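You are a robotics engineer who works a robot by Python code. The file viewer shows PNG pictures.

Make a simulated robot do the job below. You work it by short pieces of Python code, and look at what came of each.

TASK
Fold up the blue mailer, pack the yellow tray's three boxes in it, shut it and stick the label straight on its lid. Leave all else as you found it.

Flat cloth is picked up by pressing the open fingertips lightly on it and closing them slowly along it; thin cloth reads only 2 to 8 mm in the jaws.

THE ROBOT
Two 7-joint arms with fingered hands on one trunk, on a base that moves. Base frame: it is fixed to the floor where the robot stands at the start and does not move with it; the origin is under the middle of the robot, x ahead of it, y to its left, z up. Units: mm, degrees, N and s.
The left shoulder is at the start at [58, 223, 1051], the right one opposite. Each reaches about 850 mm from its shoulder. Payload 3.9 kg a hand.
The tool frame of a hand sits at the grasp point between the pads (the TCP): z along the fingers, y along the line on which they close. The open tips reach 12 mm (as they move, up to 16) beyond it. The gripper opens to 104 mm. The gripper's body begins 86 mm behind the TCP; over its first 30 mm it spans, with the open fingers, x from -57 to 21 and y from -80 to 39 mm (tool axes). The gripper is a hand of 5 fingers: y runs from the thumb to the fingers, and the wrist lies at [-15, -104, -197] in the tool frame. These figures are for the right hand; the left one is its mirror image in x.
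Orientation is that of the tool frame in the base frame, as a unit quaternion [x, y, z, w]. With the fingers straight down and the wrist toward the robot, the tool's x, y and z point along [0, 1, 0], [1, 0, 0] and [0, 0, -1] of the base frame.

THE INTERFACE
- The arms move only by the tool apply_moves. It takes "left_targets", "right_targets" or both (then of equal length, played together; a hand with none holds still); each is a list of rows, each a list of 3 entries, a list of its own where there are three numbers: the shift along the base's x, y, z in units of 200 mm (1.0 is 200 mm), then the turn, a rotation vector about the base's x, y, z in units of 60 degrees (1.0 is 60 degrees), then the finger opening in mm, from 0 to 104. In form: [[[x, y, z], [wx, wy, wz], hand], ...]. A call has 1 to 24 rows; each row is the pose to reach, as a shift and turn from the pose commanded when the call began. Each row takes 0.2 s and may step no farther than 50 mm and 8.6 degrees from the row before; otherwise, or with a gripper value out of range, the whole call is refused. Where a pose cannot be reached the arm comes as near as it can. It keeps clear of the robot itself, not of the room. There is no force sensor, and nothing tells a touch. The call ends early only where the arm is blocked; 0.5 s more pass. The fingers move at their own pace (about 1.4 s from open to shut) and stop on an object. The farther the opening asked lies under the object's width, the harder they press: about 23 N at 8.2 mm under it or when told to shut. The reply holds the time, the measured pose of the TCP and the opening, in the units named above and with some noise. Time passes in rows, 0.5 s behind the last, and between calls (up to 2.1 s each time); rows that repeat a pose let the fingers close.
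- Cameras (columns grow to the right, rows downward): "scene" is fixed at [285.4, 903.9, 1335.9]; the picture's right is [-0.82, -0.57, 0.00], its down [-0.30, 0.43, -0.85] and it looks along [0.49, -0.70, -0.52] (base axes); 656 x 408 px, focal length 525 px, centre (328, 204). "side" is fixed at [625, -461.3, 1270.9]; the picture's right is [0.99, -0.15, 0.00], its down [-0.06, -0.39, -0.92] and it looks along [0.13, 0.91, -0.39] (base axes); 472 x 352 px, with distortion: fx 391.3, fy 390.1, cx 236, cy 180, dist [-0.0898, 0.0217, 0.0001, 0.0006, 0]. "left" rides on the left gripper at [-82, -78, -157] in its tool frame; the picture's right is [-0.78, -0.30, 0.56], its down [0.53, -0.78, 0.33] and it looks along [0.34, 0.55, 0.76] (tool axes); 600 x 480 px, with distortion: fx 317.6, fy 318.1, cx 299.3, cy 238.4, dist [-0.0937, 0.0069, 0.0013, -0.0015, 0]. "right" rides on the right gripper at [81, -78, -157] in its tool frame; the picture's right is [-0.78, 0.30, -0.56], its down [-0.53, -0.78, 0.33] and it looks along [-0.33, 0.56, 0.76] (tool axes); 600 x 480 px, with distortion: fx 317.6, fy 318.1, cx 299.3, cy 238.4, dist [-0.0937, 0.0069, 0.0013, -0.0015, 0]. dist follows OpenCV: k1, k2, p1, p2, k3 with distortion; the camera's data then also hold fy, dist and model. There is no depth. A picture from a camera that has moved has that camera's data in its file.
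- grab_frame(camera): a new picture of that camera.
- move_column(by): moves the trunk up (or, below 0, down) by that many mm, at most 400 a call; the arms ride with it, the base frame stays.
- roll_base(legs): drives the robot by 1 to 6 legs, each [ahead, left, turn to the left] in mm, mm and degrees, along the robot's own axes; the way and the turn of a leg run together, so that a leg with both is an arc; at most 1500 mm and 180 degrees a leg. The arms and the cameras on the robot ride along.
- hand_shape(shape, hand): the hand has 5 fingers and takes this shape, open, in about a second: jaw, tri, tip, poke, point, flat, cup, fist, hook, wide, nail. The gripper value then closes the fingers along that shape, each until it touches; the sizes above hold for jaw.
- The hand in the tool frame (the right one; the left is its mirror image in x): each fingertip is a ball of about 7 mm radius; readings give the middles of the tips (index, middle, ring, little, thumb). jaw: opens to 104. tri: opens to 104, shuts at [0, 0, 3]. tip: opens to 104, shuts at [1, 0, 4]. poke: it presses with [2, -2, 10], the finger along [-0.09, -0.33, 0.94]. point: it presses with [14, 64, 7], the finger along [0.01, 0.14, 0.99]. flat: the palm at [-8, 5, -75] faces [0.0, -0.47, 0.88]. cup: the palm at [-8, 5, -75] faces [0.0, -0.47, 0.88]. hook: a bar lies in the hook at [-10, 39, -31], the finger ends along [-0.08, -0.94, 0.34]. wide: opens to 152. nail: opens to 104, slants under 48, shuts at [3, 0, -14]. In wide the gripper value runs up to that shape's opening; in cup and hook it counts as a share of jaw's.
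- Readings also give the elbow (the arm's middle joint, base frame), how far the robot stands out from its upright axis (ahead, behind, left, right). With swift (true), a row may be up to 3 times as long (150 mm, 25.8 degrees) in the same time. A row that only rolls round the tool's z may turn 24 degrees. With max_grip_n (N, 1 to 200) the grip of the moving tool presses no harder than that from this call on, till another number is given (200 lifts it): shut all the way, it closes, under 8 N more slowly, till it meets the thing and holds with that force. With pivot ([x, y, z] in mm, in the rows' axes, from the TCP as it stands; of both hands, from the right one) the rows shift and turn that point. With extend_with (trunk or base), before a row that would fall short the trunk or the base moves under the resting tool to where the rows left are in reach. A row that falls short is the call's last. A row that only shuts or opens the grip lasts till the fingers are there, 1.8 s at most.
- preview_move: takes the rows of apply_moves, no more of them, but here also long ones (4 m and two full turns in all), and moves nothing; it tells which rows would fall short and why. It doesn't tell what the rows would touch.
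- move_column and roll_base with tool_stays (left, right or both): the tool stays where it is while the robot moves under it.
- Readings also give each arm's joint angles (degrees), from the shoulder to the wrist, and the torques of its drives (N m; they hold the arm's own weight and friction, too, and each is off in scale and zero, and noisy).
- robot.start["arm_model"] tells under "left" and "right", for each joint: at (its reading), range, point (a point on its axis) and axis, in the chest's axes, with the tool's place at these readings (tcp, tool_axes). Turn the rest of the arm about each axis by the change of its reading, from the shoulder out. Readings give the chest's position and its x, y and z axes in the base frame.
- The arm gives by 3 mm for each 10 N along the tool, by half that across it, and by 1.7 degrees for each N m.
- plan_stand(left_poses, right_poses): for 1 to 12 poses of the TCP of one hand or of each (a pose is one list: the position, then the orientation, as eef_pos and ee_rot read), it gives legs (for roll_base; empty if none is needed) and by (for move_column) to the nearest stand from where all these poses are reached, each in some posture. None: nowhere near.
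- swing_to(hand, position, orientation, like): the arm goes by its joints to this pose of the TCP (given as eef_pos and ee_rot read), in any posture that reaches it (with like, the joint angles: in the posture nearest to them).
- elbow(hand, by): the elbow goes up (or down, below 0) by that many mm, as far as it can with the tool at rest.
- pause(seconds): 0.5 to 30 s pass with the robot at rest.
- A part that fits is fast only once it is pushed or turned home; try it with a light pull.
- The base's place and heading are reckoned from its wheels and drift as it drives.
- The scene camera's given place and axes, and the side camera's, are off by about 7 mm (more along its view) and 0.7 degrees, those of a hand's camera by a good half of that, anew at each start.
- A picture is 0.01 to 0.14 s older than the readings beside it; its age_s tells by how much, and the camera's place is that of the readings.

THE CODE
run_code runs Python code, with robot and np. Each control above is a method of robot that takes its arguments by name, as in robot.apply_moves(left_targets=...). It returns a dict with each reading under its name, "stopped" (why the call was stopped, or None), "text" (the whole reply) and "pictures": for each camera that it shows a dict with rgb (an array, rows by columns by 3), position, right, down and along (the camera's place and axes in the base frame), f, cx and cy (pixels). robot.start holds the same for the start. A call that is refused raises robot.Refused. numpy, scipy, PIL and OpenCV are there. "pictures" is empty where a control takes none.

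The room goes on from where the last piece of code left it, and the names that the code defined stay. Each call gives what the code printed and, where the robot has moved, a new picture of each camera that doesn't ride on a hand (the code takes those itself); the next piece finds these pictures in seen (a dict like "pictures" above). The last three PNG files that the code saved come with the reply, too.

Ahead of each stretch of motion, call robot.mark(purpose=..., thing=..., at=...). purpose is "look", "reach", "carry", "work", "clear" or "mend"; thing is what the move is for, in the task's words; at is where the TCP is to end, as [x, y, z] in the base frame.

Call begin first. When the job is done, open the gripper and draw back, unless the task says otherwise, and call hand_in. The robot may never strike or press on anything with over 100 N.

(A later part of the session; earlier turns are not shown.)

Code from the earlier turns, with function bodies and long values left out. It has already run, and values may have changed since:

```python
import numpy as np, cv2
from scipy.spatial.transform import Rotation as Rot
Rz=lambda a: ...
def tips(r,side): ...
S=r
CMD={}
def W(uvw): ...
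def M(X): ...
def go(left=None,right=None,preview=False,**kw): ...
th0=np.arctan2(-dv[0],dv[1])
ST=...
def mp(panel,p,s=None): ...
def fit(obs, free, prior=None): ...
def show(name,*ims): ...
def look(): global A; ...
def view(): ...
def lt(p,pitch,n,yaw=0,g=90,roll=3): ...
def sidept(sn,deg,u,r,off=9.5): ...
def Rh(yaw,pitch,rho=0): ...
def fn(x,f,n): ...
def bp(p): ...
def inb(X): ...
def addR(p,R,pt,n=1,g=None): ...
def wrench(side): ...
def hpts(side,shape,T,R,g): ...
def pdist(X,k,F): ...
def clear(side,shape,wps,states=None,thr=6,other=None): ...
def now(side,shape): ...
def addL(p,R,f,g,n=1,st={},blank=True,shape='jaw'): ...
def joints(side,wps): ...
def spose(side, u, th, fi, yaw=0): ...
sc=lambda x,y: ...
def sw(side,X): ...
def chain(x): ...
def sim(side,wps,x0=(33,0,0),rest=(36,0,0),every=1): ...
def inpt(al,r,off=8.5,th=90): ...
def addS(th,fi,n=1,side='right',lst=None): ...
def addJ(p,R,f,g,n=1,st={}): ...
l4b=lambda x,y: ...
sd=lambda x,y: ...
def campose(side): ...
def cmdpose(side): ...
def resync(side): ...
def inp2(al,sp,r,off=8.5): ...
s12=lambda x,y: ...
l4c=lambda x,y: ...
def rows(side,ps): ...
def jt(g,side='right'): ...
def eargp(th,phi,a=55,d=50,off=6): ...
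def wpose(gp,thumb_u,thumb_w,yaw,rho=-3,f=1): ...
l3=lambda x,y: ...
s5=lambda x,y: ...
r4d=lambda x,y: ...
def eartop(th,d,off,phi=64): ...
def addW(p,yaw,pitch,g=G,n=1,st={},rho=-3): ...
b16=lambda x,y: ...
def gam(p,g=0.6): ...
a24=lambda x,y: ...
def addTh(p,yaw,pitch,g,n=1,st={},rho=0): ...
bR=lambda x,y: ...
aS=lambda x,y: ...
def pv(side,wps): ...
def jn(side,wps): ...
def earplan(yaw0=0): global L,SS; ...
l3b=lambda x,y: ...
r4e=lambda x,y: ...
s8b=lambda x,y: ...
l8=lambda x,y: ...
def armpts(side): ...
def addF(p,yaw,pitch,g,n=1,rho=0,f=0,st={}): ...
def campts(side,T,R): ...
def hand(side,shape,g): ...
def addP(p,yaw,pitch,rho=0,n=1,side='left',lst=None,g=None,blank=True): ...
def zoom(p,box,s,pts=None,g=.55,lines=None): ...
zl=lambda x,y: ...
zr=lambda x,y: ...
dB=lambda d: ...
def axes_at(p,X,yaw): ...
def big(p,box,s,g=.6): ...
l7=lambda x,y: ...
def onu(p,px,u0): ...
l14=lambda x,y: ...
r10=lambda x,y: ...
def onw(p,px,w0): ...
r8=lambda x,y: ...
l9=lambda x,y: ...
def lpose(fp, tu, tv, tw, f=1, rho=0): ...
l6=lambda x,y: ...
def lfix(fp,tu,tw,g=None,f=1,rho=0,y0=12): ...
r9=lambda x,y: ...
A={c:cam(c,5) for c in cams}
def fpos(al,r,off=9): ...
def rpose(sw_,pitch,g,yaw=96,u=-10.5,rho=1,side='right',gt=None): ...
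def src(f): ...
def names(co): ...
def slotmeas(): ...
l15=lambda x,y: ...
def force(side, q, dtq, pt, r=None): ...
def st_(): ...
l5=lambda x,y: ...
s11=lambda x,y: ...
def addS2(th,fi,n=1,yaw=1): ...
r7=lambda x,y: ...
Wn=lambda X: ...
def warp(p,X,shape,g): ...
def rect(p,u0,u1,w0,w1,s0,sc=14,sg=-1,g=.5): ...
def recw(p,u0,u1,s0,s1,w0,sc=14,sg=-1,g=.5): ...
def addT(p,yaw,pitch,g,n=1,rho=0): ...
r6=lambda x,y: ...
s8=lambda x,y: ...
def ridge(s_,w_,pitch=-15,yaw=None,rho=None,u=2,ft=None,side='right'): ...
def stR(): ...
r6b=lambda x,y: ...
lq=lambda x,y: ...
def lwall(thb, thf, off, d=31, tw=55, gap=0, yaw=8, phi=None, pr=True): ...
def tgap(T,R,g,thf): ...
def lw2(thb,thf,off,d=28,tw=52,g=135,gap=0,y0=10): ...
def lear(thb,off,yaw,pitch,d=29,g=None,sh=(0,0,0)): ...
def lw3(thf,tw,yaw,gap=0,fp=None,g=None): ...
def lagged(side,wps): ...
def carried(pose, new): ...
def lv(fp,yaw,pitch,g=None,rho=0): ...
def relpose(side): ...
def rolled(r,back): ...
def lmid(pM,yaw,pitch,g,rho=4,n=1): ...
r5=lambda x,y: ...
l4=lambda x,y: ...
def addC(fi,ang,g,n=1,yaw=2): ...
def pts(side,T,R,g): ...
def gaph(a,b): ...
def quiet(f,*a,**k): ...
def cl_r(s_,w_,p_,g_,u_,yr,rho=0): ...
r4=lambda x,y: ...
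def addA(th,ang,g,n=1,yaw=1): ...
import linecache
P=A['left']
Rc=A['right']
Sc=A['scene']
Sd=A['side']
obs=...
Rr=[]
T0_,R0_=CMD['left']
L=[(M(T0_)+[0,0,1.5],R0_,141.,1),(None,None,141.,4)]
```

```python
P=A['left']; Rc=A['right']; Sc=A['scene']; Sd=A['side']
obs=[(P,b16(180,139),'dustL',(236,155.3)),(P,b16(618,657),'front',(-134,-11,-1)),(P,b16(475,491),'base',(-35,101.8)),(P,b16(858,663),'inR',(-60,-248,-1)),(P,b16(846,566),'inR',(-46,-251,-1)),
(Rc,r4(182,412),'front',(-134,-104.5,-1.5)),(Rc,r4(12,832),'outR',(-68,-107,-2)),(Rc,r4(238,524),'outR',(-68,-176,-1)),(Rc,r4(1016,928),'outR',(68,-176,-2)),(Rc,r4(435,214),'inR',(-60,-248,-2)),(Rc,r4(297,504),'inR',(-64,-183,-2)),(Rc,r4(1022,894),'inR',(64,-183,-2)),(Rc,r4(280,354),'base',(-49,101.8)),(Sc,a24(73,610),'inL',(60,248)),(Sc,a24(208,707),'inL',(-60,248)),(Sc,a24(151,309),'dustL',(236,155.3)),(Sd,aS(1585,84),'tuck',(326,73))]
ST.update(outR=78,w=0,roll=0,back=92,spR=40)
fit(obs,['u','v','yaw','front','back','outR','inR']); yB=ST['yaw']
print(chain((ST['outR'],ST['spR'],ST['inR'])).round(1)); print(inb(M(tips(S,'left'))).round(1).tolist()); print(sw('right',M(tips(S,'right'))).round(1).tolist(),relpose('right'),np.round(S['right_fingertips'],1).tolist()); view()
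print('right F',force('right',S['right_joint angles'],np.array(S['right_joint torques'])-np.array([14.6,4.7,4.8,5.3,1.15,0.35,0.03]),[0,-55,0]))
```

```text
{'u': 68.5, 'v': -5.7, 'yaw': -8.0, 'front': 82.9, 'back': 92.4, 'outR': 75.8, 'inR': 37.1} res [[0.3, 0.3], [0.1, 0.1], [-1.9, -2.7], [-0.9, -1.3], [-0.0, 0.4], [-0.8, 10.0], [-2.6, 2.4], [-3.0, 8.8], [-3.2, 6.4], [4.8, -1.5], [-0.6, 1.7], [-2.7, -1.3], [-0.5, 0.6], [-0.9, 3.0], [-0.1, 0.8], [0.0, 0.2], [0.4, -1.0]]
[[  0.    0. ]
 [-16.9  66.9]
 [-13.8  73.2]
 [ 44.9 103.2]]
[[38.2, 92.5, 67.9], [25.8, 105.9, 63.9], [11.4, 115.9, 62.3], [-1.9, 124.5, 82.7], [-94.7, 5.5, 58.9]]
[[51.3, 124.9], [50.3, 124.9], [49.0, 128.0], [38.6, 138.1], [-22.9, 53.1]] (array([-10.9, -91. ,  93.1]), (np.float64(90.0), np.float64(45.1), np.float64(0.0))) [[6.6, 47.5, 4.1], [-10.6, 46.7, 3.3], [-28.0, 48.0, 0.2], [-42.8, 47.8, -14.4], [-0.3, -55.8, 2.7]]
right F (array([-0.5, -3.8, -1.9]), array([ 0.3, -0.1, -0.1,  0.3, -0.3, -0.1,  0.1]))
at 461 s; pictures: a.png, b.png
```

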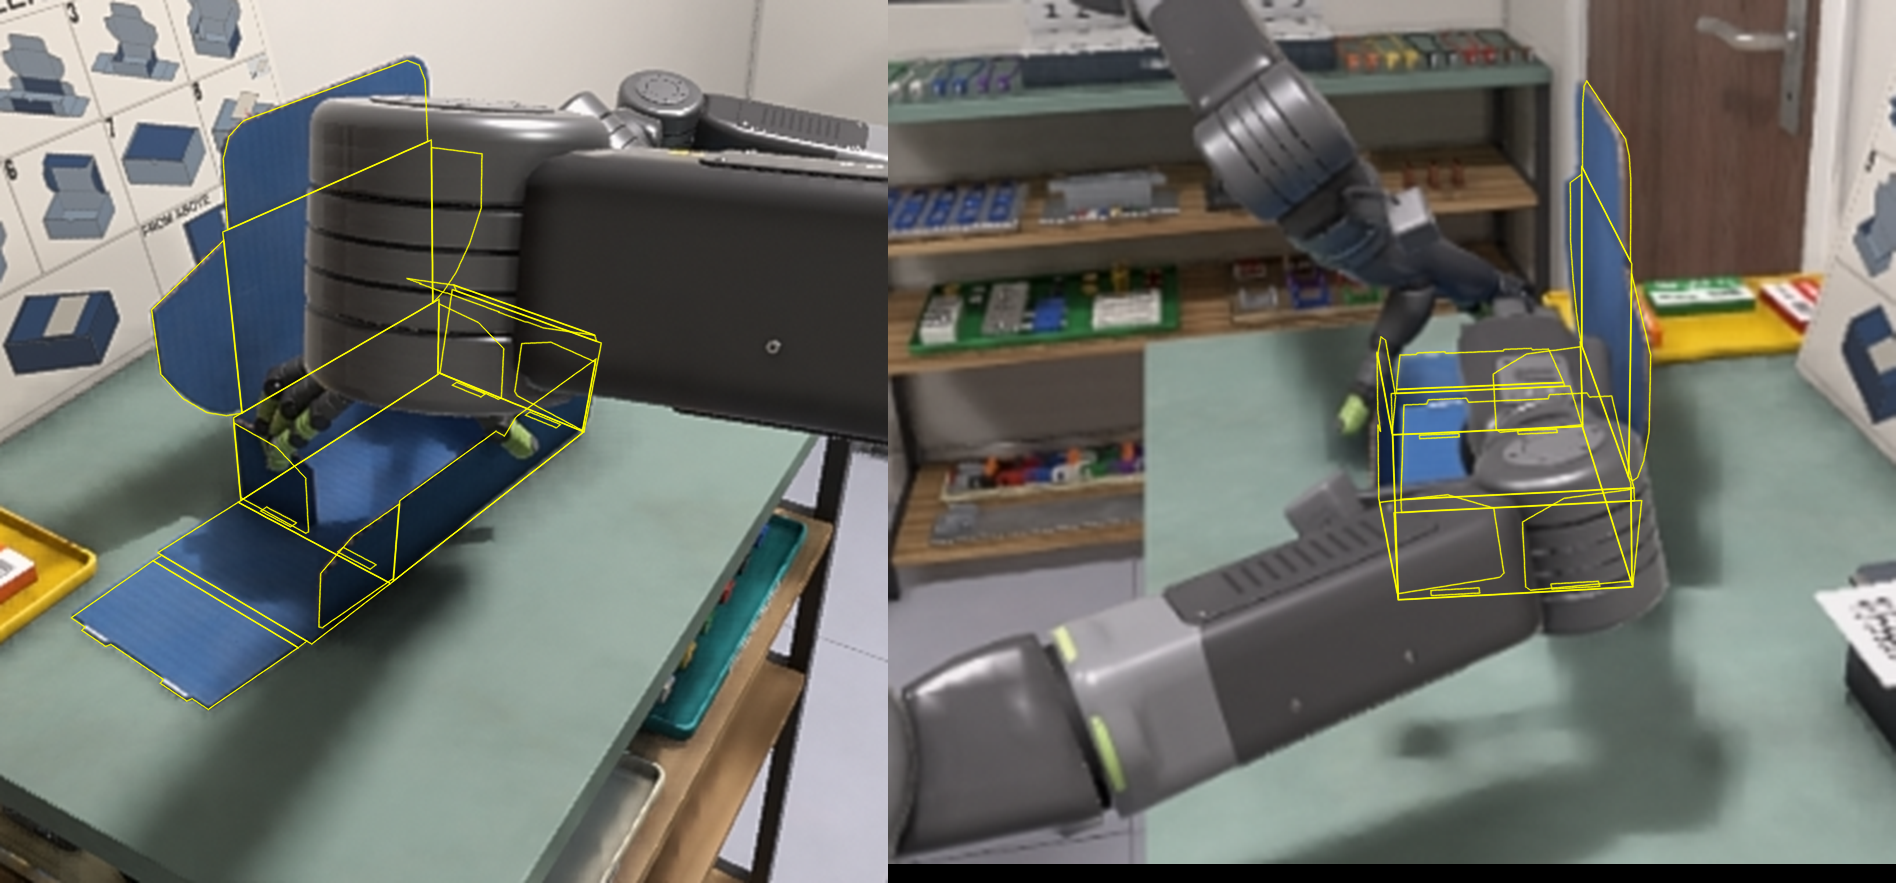

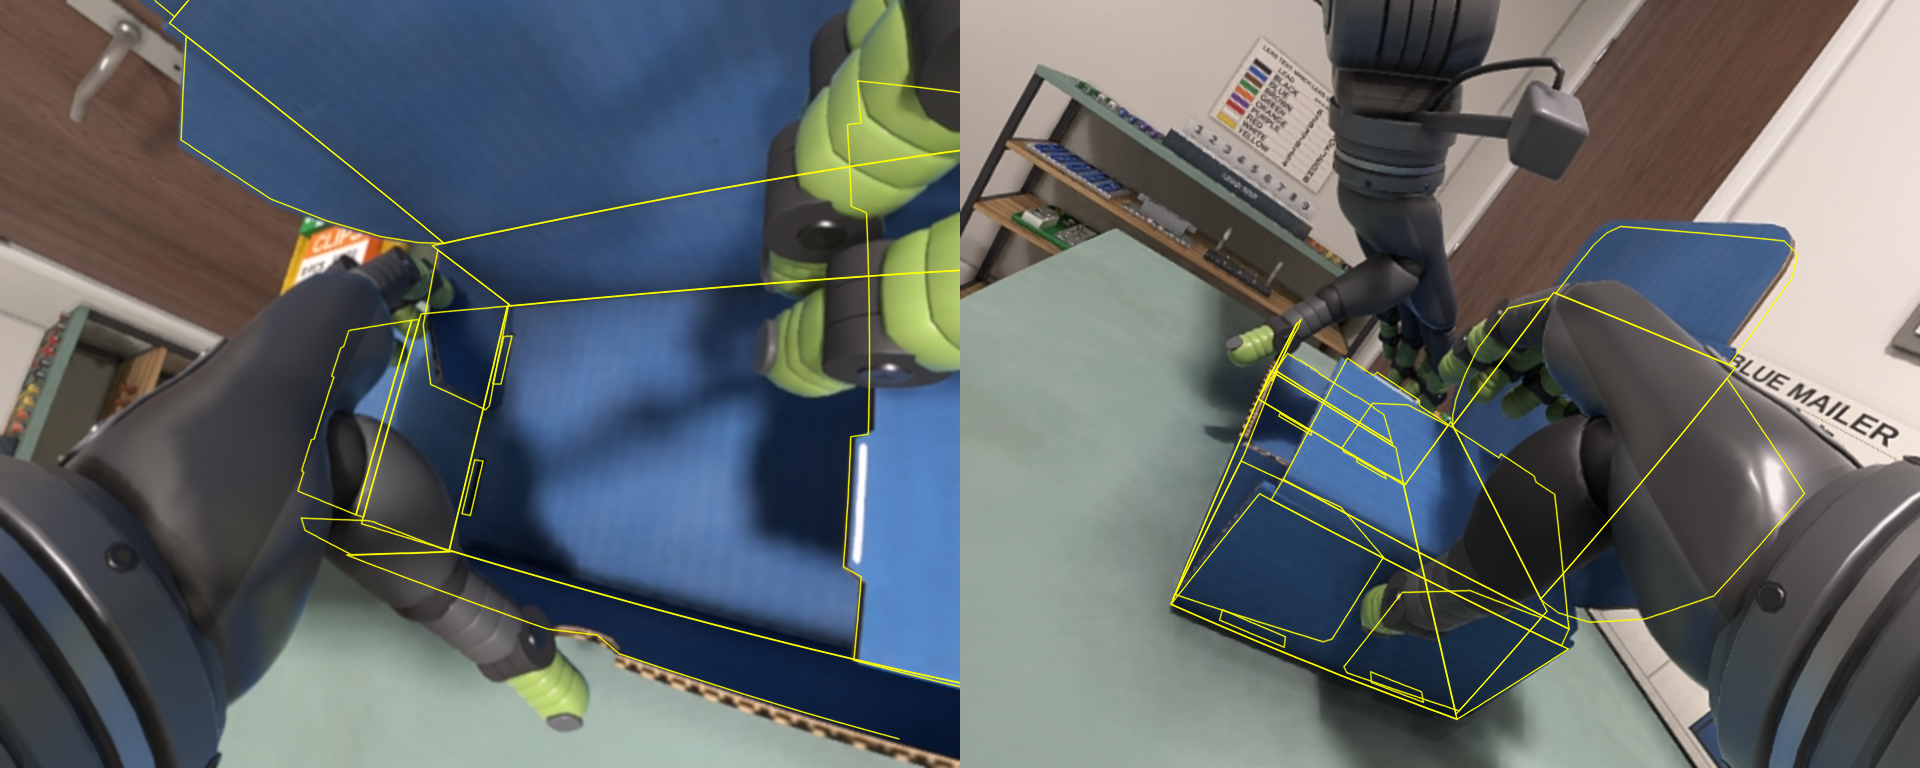

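```python
ST.update(outR=78,w=2,roll=-1,back=92,spR=40)
fit(obs,['u','v','w','roll','yaw','front','back','outR','inR']); yB=ST['yaw']
print(chain((ST['outR'],ST['spR'],ST['inR'])).round(1)); print(inb(M(tips(S,'left'))).round(1).tolist()); print(sw('right',M(tips(S,'right'))).round(1).tolist(),relpose('right')); view()
print([mp('base',c).round(1) for c in((-68,-107),(68,-107),(68,107),(-68,107))])
```

```text
{'u': 68.3, 'v': -7.3, 'w': 2.0, 'roll': -0.6, 'yaw': -8.3, 'front': 82.7, 'back': 92.6, 'outR': 74.5, 'inR': 42.0} res [[0.1, 0.0], [-0.7, 1.3], [-1.0, -3.3], [-0.9, -0.3], [0.1, 2.0], [1.0, 5.4], [-1.7, -0.1], [-1.6, 5.8], [0.9, 6.3], [3.2, -0.2], [1.3, -1.7], [1.6, -1.9], [0.2, 0.7], [-0.3, 2.3], [0.1, 0.2], [0.1, -0.0], [-0.1, -1.6]]
[[  0.    0. ]
 [-18.4  66.5]
 [-15.5  72.9]
 [ 45.1  99.1]]
[[37.7, 93.6, 66.9], [25.3, 107.0, 63.1], [10.8, 116.9, 61.6], [-2.6, 125.2, 82.1], [-94.7, 6.0, 57.0]]
[[51.6, 122.3], [50.6, 122.3], [49.4, 125.3], [39.0, 135.4], [-21.9, 49.7]] (array([-10.4, -90.5,  90.1]), (np.float64(90.3), np.float64(45.1), np.float64(0.0)))
[array([ -14.4, -103.4,    3.2]), array([ 120.2, -123. ,    3.2]), array([151. ,  88.8,   0.8]), array([ 16.4, 108.3,   0.8])]
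at 461 s; pictures: a.png, b.png
```

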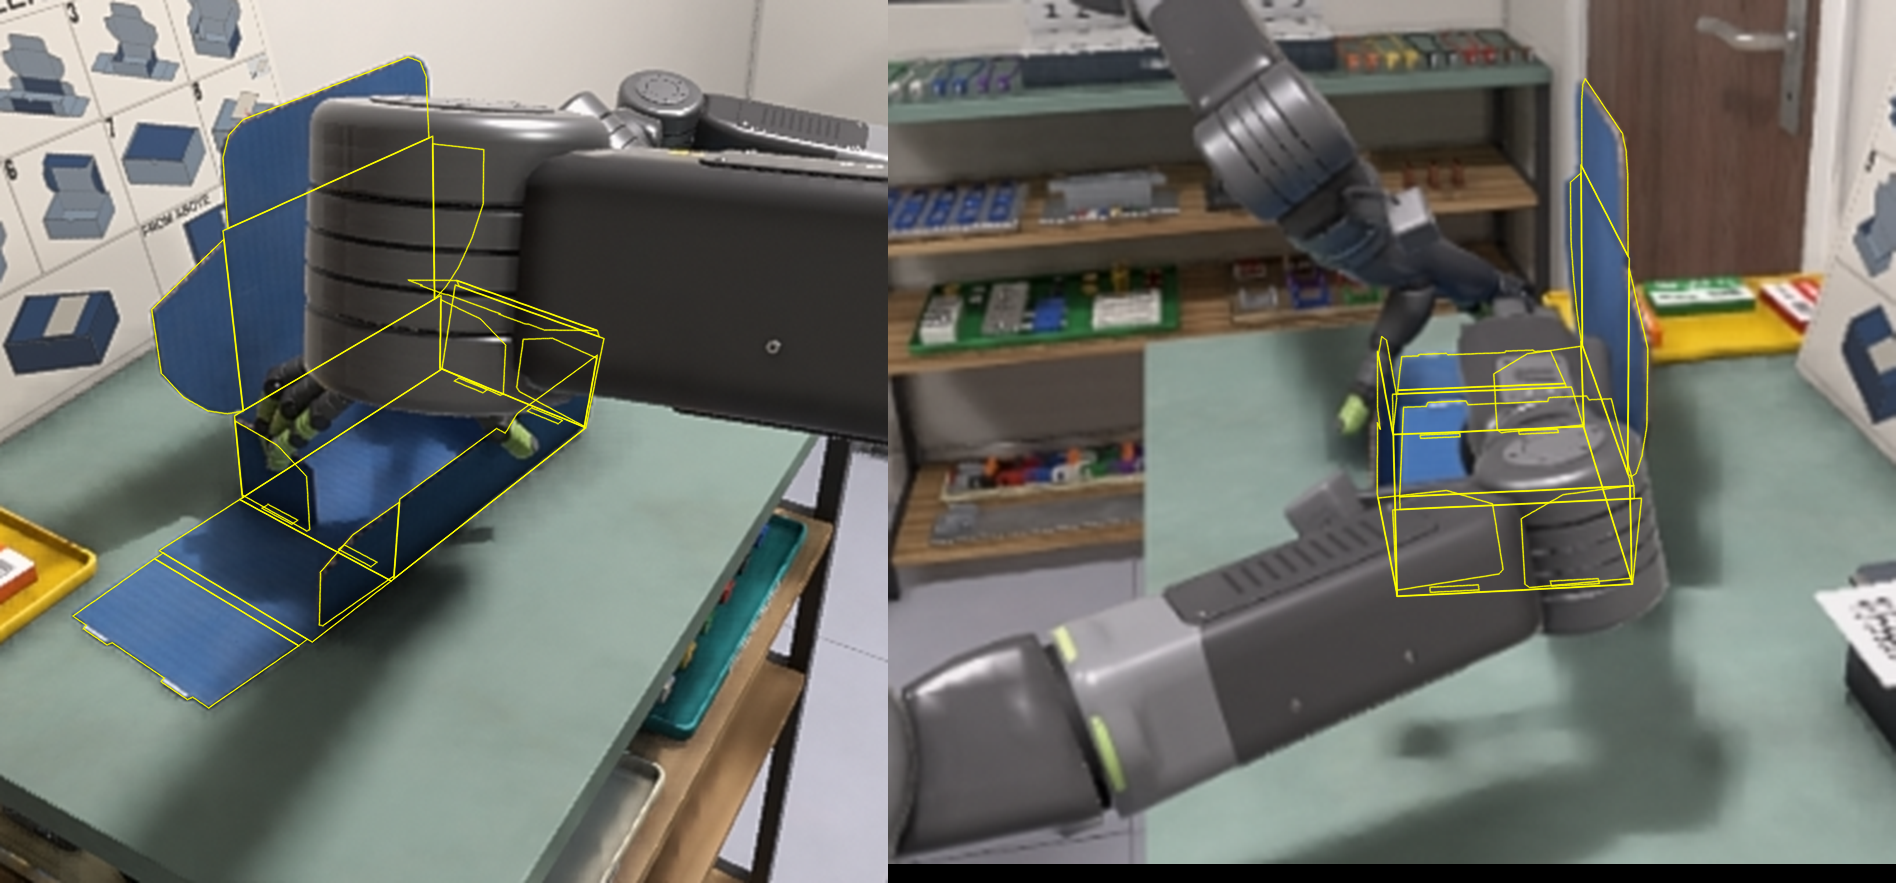

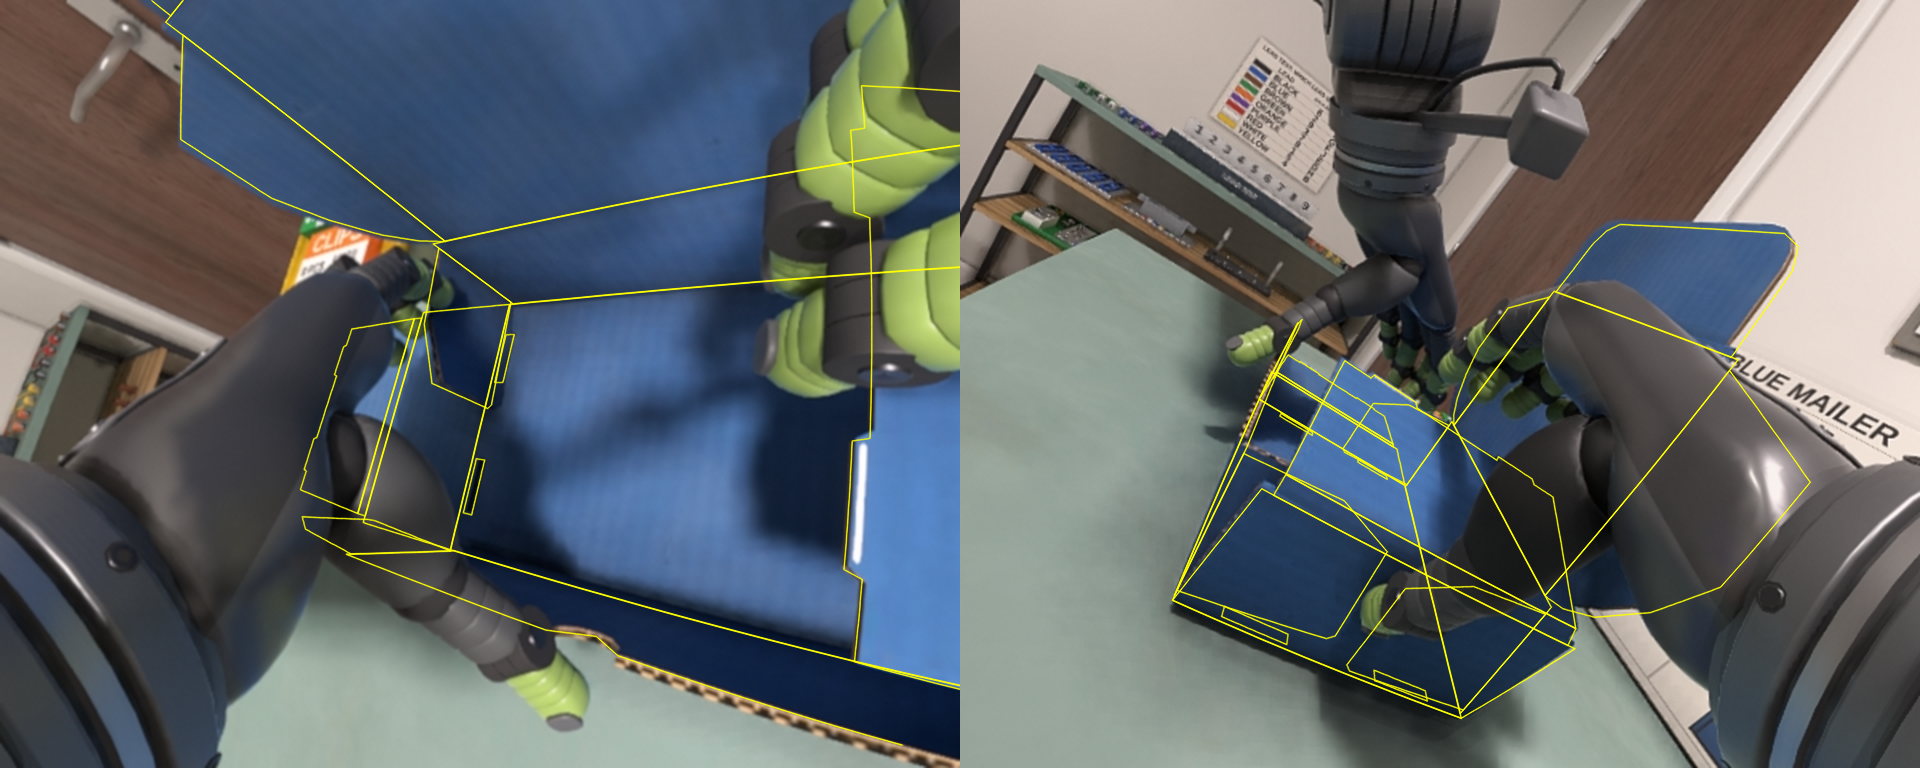

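```python
ST.update(w=0,roll=0); yB=ST['yaw']
p_,(y_,pi_,ro_)=relpose('left'); T0_,R0_=CMD['left']; print(p_,y_,pi_,ro_)
Rn=Rh(yB+y_,pi_+0.5,ro_); print('dR',np.degrees(Rot.from_matrix(Rn@R0_.T).magnitude()))
Tn=M(T0_)+[3.1,1.8,-0.3]
for T,R,g in((M(T0_),R0_,144.6),(Tn,Rn,148)): print(inb(T+jt(g,'left')@(Rz(th0).T@R).T)[[0,1,4]].round(1).tolist())
G=148; L=[(Tn,Rn,148.,2),(None,None,148.,2)]
T1_,R1_=CMD['right']; Rr=[(M(T1_)+[0,0,-2.5],R1_,80.,2)]
robot.mark(purpose='work',thing='blue mailer back wall',at=[float(x) for x in W(Tn)])
go(left=L,right=Rr); look()
print(inb(M(tips(S,'left'))).round(1).tolist()); print(sw('right',M(tips(S,'right'))).round(1).tolist(),np.round(S['right_fingertips'],1).tolist())
show('l.png',zoom(A['right'],(130,170,410,450),4))
```

```text
[-30.3  52.5  46.8] 36.7 1.2 1.5
dR 0.5005213530095579
[[35.6, 93.2, 58.5], [25.4, 107.7, 57.6], [-95.5, 4.8, 55.7]]
[[39.6, 96.2, 60.5], [29.3, 110.8, 59.6], [-94.2, 5.9, 56.3]]
left tcp [49.24 49.47 49.21] err [ 0.3  -1.31  2.66] 0.8deg g 150.7 q [  91.   14. -107.   90.   51.  -87.  112.] tq [15.81, 0.07, 4.92, -0.21, 0.21, 0.27, -0.13]
   tips [[125.3, 82.2, 66.5], [114.9, 99.6, 64.8], [107.7, 111.2, 68.0], [92.0, 122.7, 86.6], [-23.9, 9.5, 60.6]]
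right tcp [ 45.55 -93.54  91.31] err [0.4  0.82 0.75] 0.1deg g 83.2 q [ 42.  30. -32.  71. 120. -68. -80.] tq [15.47, 4.65, 4.32, 6.54, 1.3, 0.27, 0.14]
   tips [[44.0, -56.5, 122.0], [60.9, -60.0, 122.0], [77.9, -63.6, 125.2], [91.2, -76.1, 135.3], [40.6, -129.9, 51.7]]
  >> left joints allow a turn about the tool's z of: [80.0, -100.0]
  >> right joints allow a turn about the tool's z of: [50.0, -110.0]
[[43.6, 96.8, 66.5], [30.8, 112.5, 64.8], [22.0, 122.9, 68.0], [4.8, 132.1, 86.6], [-93.6, 3.4, 60.6]]
[[54.8, 123.0], [53.8, 123.0], [52.6, 126.2], [42.3, 136.3], [-18.3, 52.7]] [[6.6, 47.5, 4.1], [-10.6, 46.7, 3.3], [-28.0, 48.0, 0.2], [-42.8, 47.8, -14.4], [-0.1, -54.0, 2.0]]
at 462 s; pictures: scene, side, a.png, b.png, l.png
```

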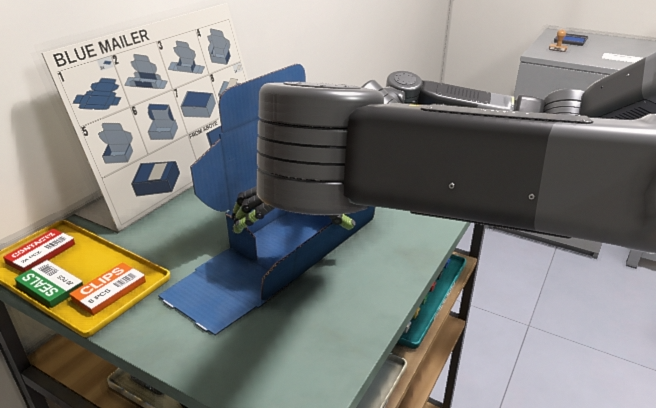

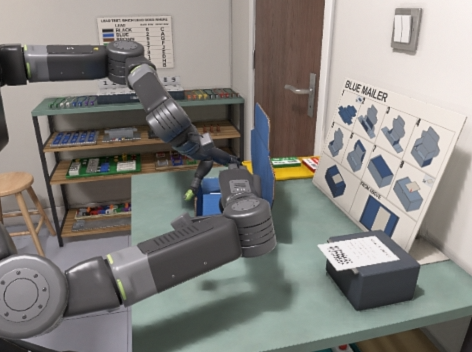

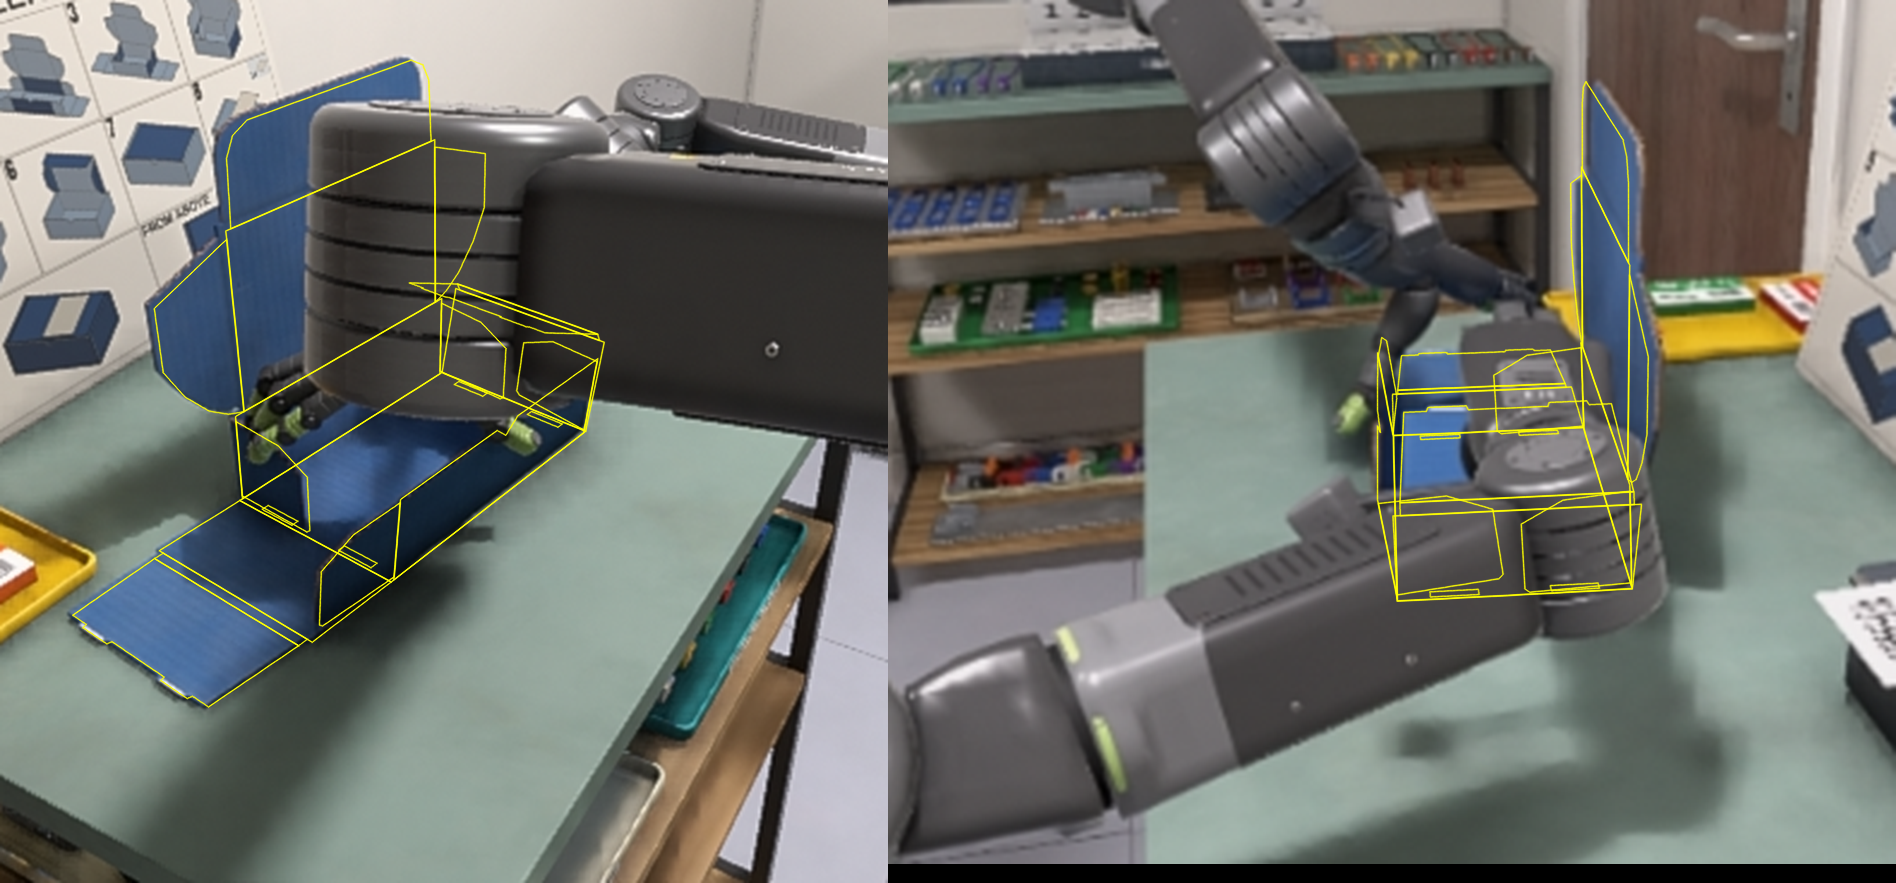

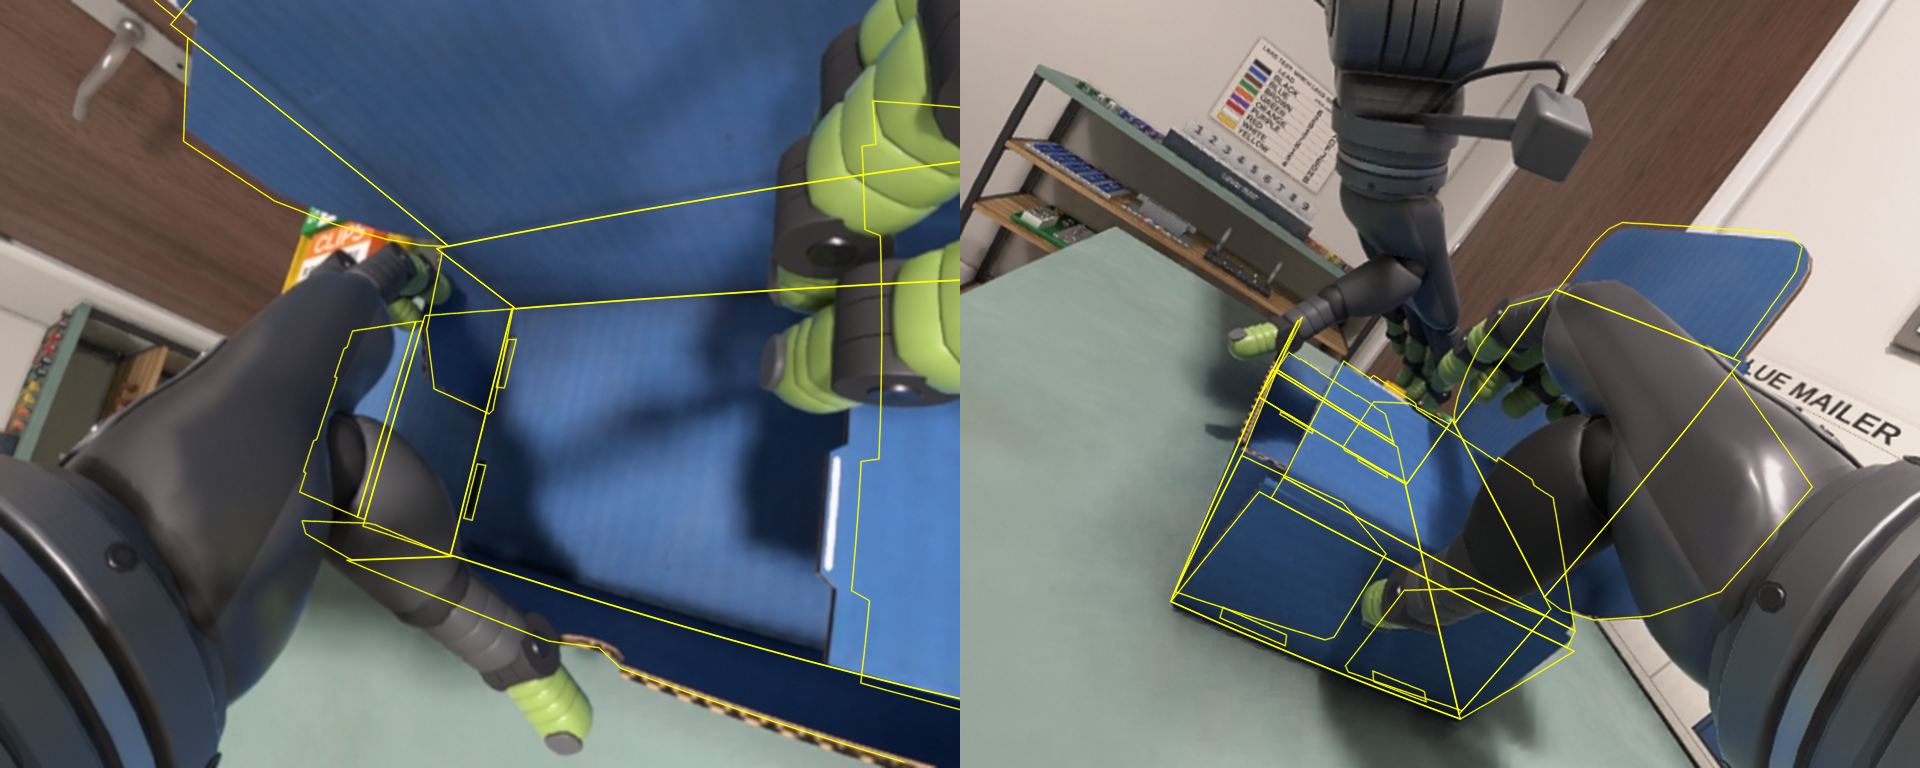

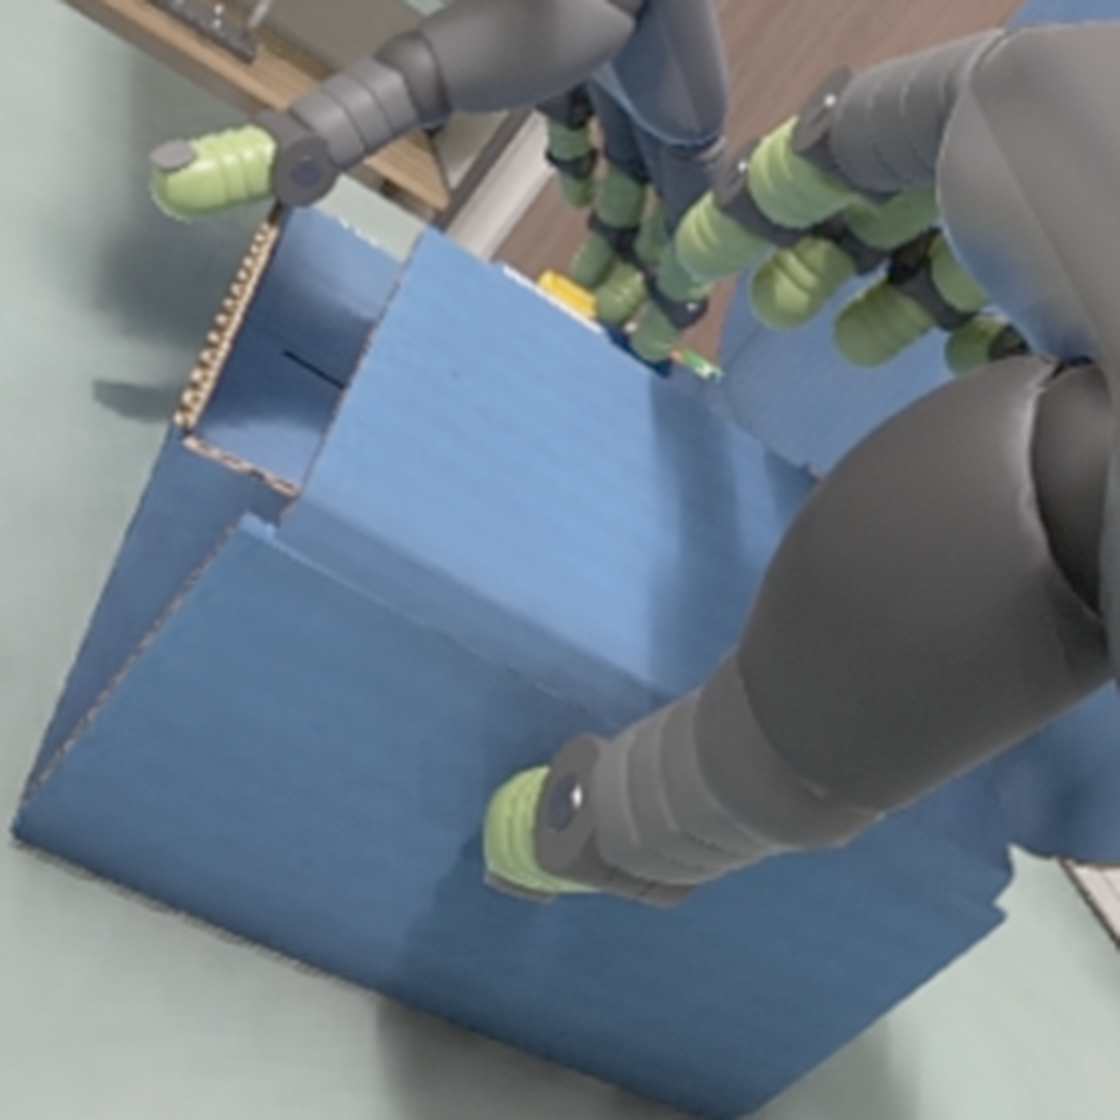

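```python
P=A['left']; Rc=A['right']; Sc=A['scene']; Sd=A['side']
obs=[(P,b16(187,133),'dustL',(236,155.3)),(P,b16(622,668),'front',(-134,-11,-1)),(P,b16(474,491),'base',(-35,101.8)),(P,b16(827,664),'inR',(-60,-248,-1)),(P,b16(818,572),'inR',(-46,-251,-1)),
(Rc,r4(176,424),'front',(-134,-104.5,-1.5)),(Rc,r4(12,834),'outR',(-68,-107,-2)),(Rc,r4(244,516),'outR',(-68,-176,-1)),(Rc,r4(1006,912),'outR',(68,-176,-2)),(Rc,r4(426,228),'inR',(-60,-248,-2)),(Rc,r4(300,496),'inR',(-64,-183,-2)),(Rc,r4(1012,874),'inR',(64,-183,-2)),(Rc,r4(285,351),'base',(-49,101.8)),(Sc,a24(69,612),'inL',(60,248)),(Sc,a24(204,707),'inL',(-60,248)),(Sc,a24(145,305),'dustL',(236,155.3)),(Sd,aS(1597,84),'tuck',(326,73))]
ST.update(outR=80,w=0,roll=0,back=90,spR=40)
fit(obs,['u','v','yaw','front','back','outR','inR']); yB=ST['yaw']
print(chain((ST['outR'],ST['spR'],ST['inR'])).round(1)); print(inb(M(tips(S,'left'))).round(1).tolist()); print(sw('right',M(tips(S,'right'))).round(1).tolist(),relpose('right')); view()
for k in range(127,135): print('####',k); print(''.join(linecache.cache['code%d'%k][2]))
```

```text
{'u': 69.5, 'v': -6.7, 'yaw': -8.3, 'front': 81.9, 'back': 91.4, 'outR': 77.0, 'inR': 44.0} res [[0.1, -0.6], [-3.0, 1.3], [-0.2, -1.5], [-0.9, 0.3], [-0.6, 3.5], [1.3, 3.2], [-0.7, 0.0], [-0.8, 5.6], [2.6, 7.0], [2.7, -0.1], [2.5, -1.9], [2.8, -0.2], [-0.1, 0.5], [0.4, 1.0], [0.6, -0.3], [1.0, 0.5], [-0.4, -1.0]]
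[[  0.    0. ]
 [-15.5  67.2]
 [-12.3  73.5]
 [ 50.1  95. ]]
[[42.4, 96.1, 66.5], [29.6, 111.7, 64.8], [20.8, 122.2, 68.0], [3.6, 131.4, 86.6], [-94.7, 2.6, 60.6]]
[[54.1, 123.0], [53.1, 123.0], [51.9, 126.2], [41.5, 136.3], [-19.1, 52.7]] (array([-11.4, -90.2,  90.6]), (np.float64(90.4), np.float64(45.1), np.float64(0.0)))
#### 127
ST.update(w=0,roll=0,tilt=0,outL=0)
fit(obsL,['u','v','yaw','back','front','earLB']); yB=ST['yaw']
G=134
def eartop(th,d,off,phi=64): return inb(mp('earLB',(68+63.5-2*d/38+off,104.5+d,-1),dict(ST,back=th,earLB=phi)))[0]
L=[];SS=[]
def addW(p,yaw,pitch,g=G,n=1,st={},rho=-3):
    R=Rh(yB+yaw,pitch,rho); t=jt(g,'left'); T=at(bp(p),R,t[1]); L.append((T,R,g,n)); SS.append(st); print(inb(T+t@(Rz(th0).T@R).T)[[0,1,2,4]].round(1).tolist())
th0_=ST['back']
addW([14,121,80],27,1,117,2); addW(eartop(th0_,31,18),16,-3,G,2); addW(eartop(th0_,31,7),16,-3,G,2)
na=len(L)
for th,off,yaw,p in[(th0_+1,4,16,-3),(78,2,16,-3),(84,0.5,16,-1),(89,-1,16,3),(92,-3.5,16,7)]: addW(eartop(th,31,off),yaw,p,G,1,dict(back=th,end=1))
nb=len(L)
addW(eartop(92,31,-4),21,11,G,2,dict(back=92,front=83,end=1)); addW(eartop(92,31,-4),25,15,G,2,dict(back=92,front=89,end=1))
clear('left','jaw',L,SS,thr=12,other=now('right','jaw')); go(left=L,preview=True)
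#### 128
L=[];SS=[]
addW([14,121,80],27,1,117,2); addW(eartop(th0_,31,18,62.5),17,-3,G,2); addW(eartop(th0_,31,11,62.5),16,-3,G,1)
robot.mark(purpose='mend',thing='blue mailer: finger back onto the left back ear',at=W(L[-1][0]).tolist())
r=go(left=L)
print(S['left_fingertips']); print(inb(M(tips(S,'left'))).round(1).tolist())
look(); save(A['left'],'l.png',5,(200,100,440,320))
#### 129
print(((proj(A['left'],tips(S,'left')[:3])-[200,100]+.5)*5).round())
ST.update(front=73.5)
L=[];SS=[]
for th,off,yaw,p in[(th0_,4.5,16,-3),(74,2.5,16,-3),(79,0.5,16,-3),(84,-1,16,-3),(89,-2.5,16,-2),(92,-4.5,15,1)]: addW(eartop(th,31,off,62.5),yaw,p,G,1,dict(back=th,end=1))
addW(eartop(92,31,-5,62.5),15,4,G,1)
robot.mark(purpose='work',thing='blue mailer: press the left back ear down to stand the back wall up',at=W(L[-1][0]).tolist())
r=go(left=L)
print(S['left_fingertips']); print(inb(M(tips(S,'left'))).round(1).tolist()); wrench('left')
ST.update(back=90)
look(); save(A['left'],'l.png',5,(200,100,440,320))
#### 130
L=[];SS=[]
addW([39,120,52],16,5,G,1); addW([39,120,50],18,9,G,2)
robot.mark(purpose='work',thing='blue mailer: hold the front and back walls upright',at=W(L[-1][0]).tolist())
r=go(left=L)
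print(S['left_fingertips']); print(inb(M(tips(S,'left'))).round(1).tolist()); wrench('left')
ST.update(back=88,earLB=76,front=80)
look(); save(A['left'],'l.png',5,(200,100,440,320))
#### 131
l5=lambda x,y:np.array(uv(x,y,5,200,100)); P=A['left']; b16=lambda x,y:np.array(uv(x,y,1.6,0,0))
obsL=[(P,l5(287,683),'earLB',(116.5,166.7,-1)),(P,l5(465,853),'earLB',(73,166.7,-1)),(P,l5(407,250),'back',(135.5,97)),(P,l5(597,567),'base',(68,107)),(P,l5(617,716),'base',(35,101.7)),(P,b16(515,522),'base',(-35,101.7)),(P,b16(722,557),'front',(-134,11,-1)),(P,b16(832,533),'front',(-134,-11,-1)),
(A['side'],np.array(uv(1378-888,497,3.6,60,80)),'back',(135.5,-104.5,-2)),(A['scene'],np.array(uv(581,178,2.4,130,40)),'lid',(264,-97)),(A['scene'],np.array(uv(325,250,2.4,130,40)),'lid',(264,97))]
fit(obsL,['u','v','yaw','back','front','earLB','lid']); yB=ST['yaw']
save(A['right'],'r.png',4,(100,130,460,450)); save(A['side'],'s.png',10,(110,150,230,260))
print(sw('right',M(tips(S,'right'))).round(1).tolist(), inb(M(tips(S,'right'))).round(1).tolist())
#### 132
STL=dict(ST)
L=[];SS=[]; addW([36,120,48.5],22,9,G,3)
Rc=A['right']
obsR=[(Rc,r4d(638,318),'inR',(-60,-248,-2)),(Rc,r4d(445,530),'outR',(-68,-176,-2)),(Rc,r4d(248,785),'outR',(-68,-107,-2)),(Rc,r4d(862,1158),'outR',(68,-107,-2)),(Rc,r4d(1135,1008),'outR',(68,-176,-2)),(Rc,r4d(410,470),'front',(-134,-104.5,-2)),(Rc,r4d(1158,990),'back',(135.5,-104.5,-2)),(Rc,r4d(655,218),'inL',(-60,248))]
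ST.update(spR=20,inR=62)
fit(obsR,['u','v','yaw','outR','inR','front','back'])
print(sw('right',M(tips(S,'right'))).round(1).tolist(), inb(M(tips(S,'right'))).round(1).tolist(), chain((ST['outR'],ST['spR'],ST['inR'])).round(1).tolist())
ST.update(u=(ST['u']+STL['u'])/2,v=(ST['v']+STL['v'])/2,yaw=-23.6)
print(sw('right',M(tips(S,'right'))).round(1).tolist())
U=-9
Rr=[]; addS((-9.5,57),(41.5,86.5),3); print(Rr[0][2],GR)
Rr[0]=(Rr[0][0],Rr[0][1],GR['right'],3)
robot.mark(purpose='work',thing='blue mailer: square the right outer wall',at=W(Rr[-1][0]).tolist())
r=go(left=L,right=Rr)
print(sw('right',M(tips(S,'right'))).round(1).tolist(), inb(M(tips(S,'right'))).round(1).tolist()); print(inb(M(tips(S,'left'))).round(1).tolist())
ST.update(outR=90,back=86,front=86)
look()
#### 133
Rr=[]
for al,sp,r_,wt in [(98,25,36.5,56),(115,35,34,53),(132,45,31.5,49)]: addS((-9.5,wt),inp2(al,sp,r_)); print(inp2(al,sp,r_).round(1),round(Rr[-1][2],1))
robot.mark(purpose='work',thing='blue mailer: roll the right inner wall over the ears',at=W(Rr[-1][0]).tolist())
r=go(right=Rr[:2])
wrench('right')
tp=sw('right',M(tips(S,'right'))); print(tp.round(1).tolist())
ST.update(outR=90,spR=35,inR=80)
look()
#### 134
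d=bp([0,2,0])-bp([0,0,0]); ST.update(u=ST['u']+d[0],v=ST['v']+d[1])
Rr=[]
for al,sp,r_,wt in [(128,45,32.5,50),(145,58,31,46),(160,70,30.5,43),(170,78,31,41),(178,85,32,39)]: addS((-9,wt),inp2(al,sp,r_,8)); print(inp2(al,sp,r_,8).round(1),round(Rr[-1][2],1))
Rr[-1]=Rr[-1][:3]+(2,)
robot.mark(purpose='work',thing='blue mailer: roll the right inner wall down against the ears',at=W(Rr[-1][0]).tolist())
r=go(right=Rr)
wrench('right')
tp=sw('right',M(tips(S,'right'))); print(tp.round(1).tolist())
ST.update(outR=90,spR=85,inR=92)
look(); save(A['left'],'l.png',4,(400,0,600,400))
at 462 s; pictures: a.png, b.png
```

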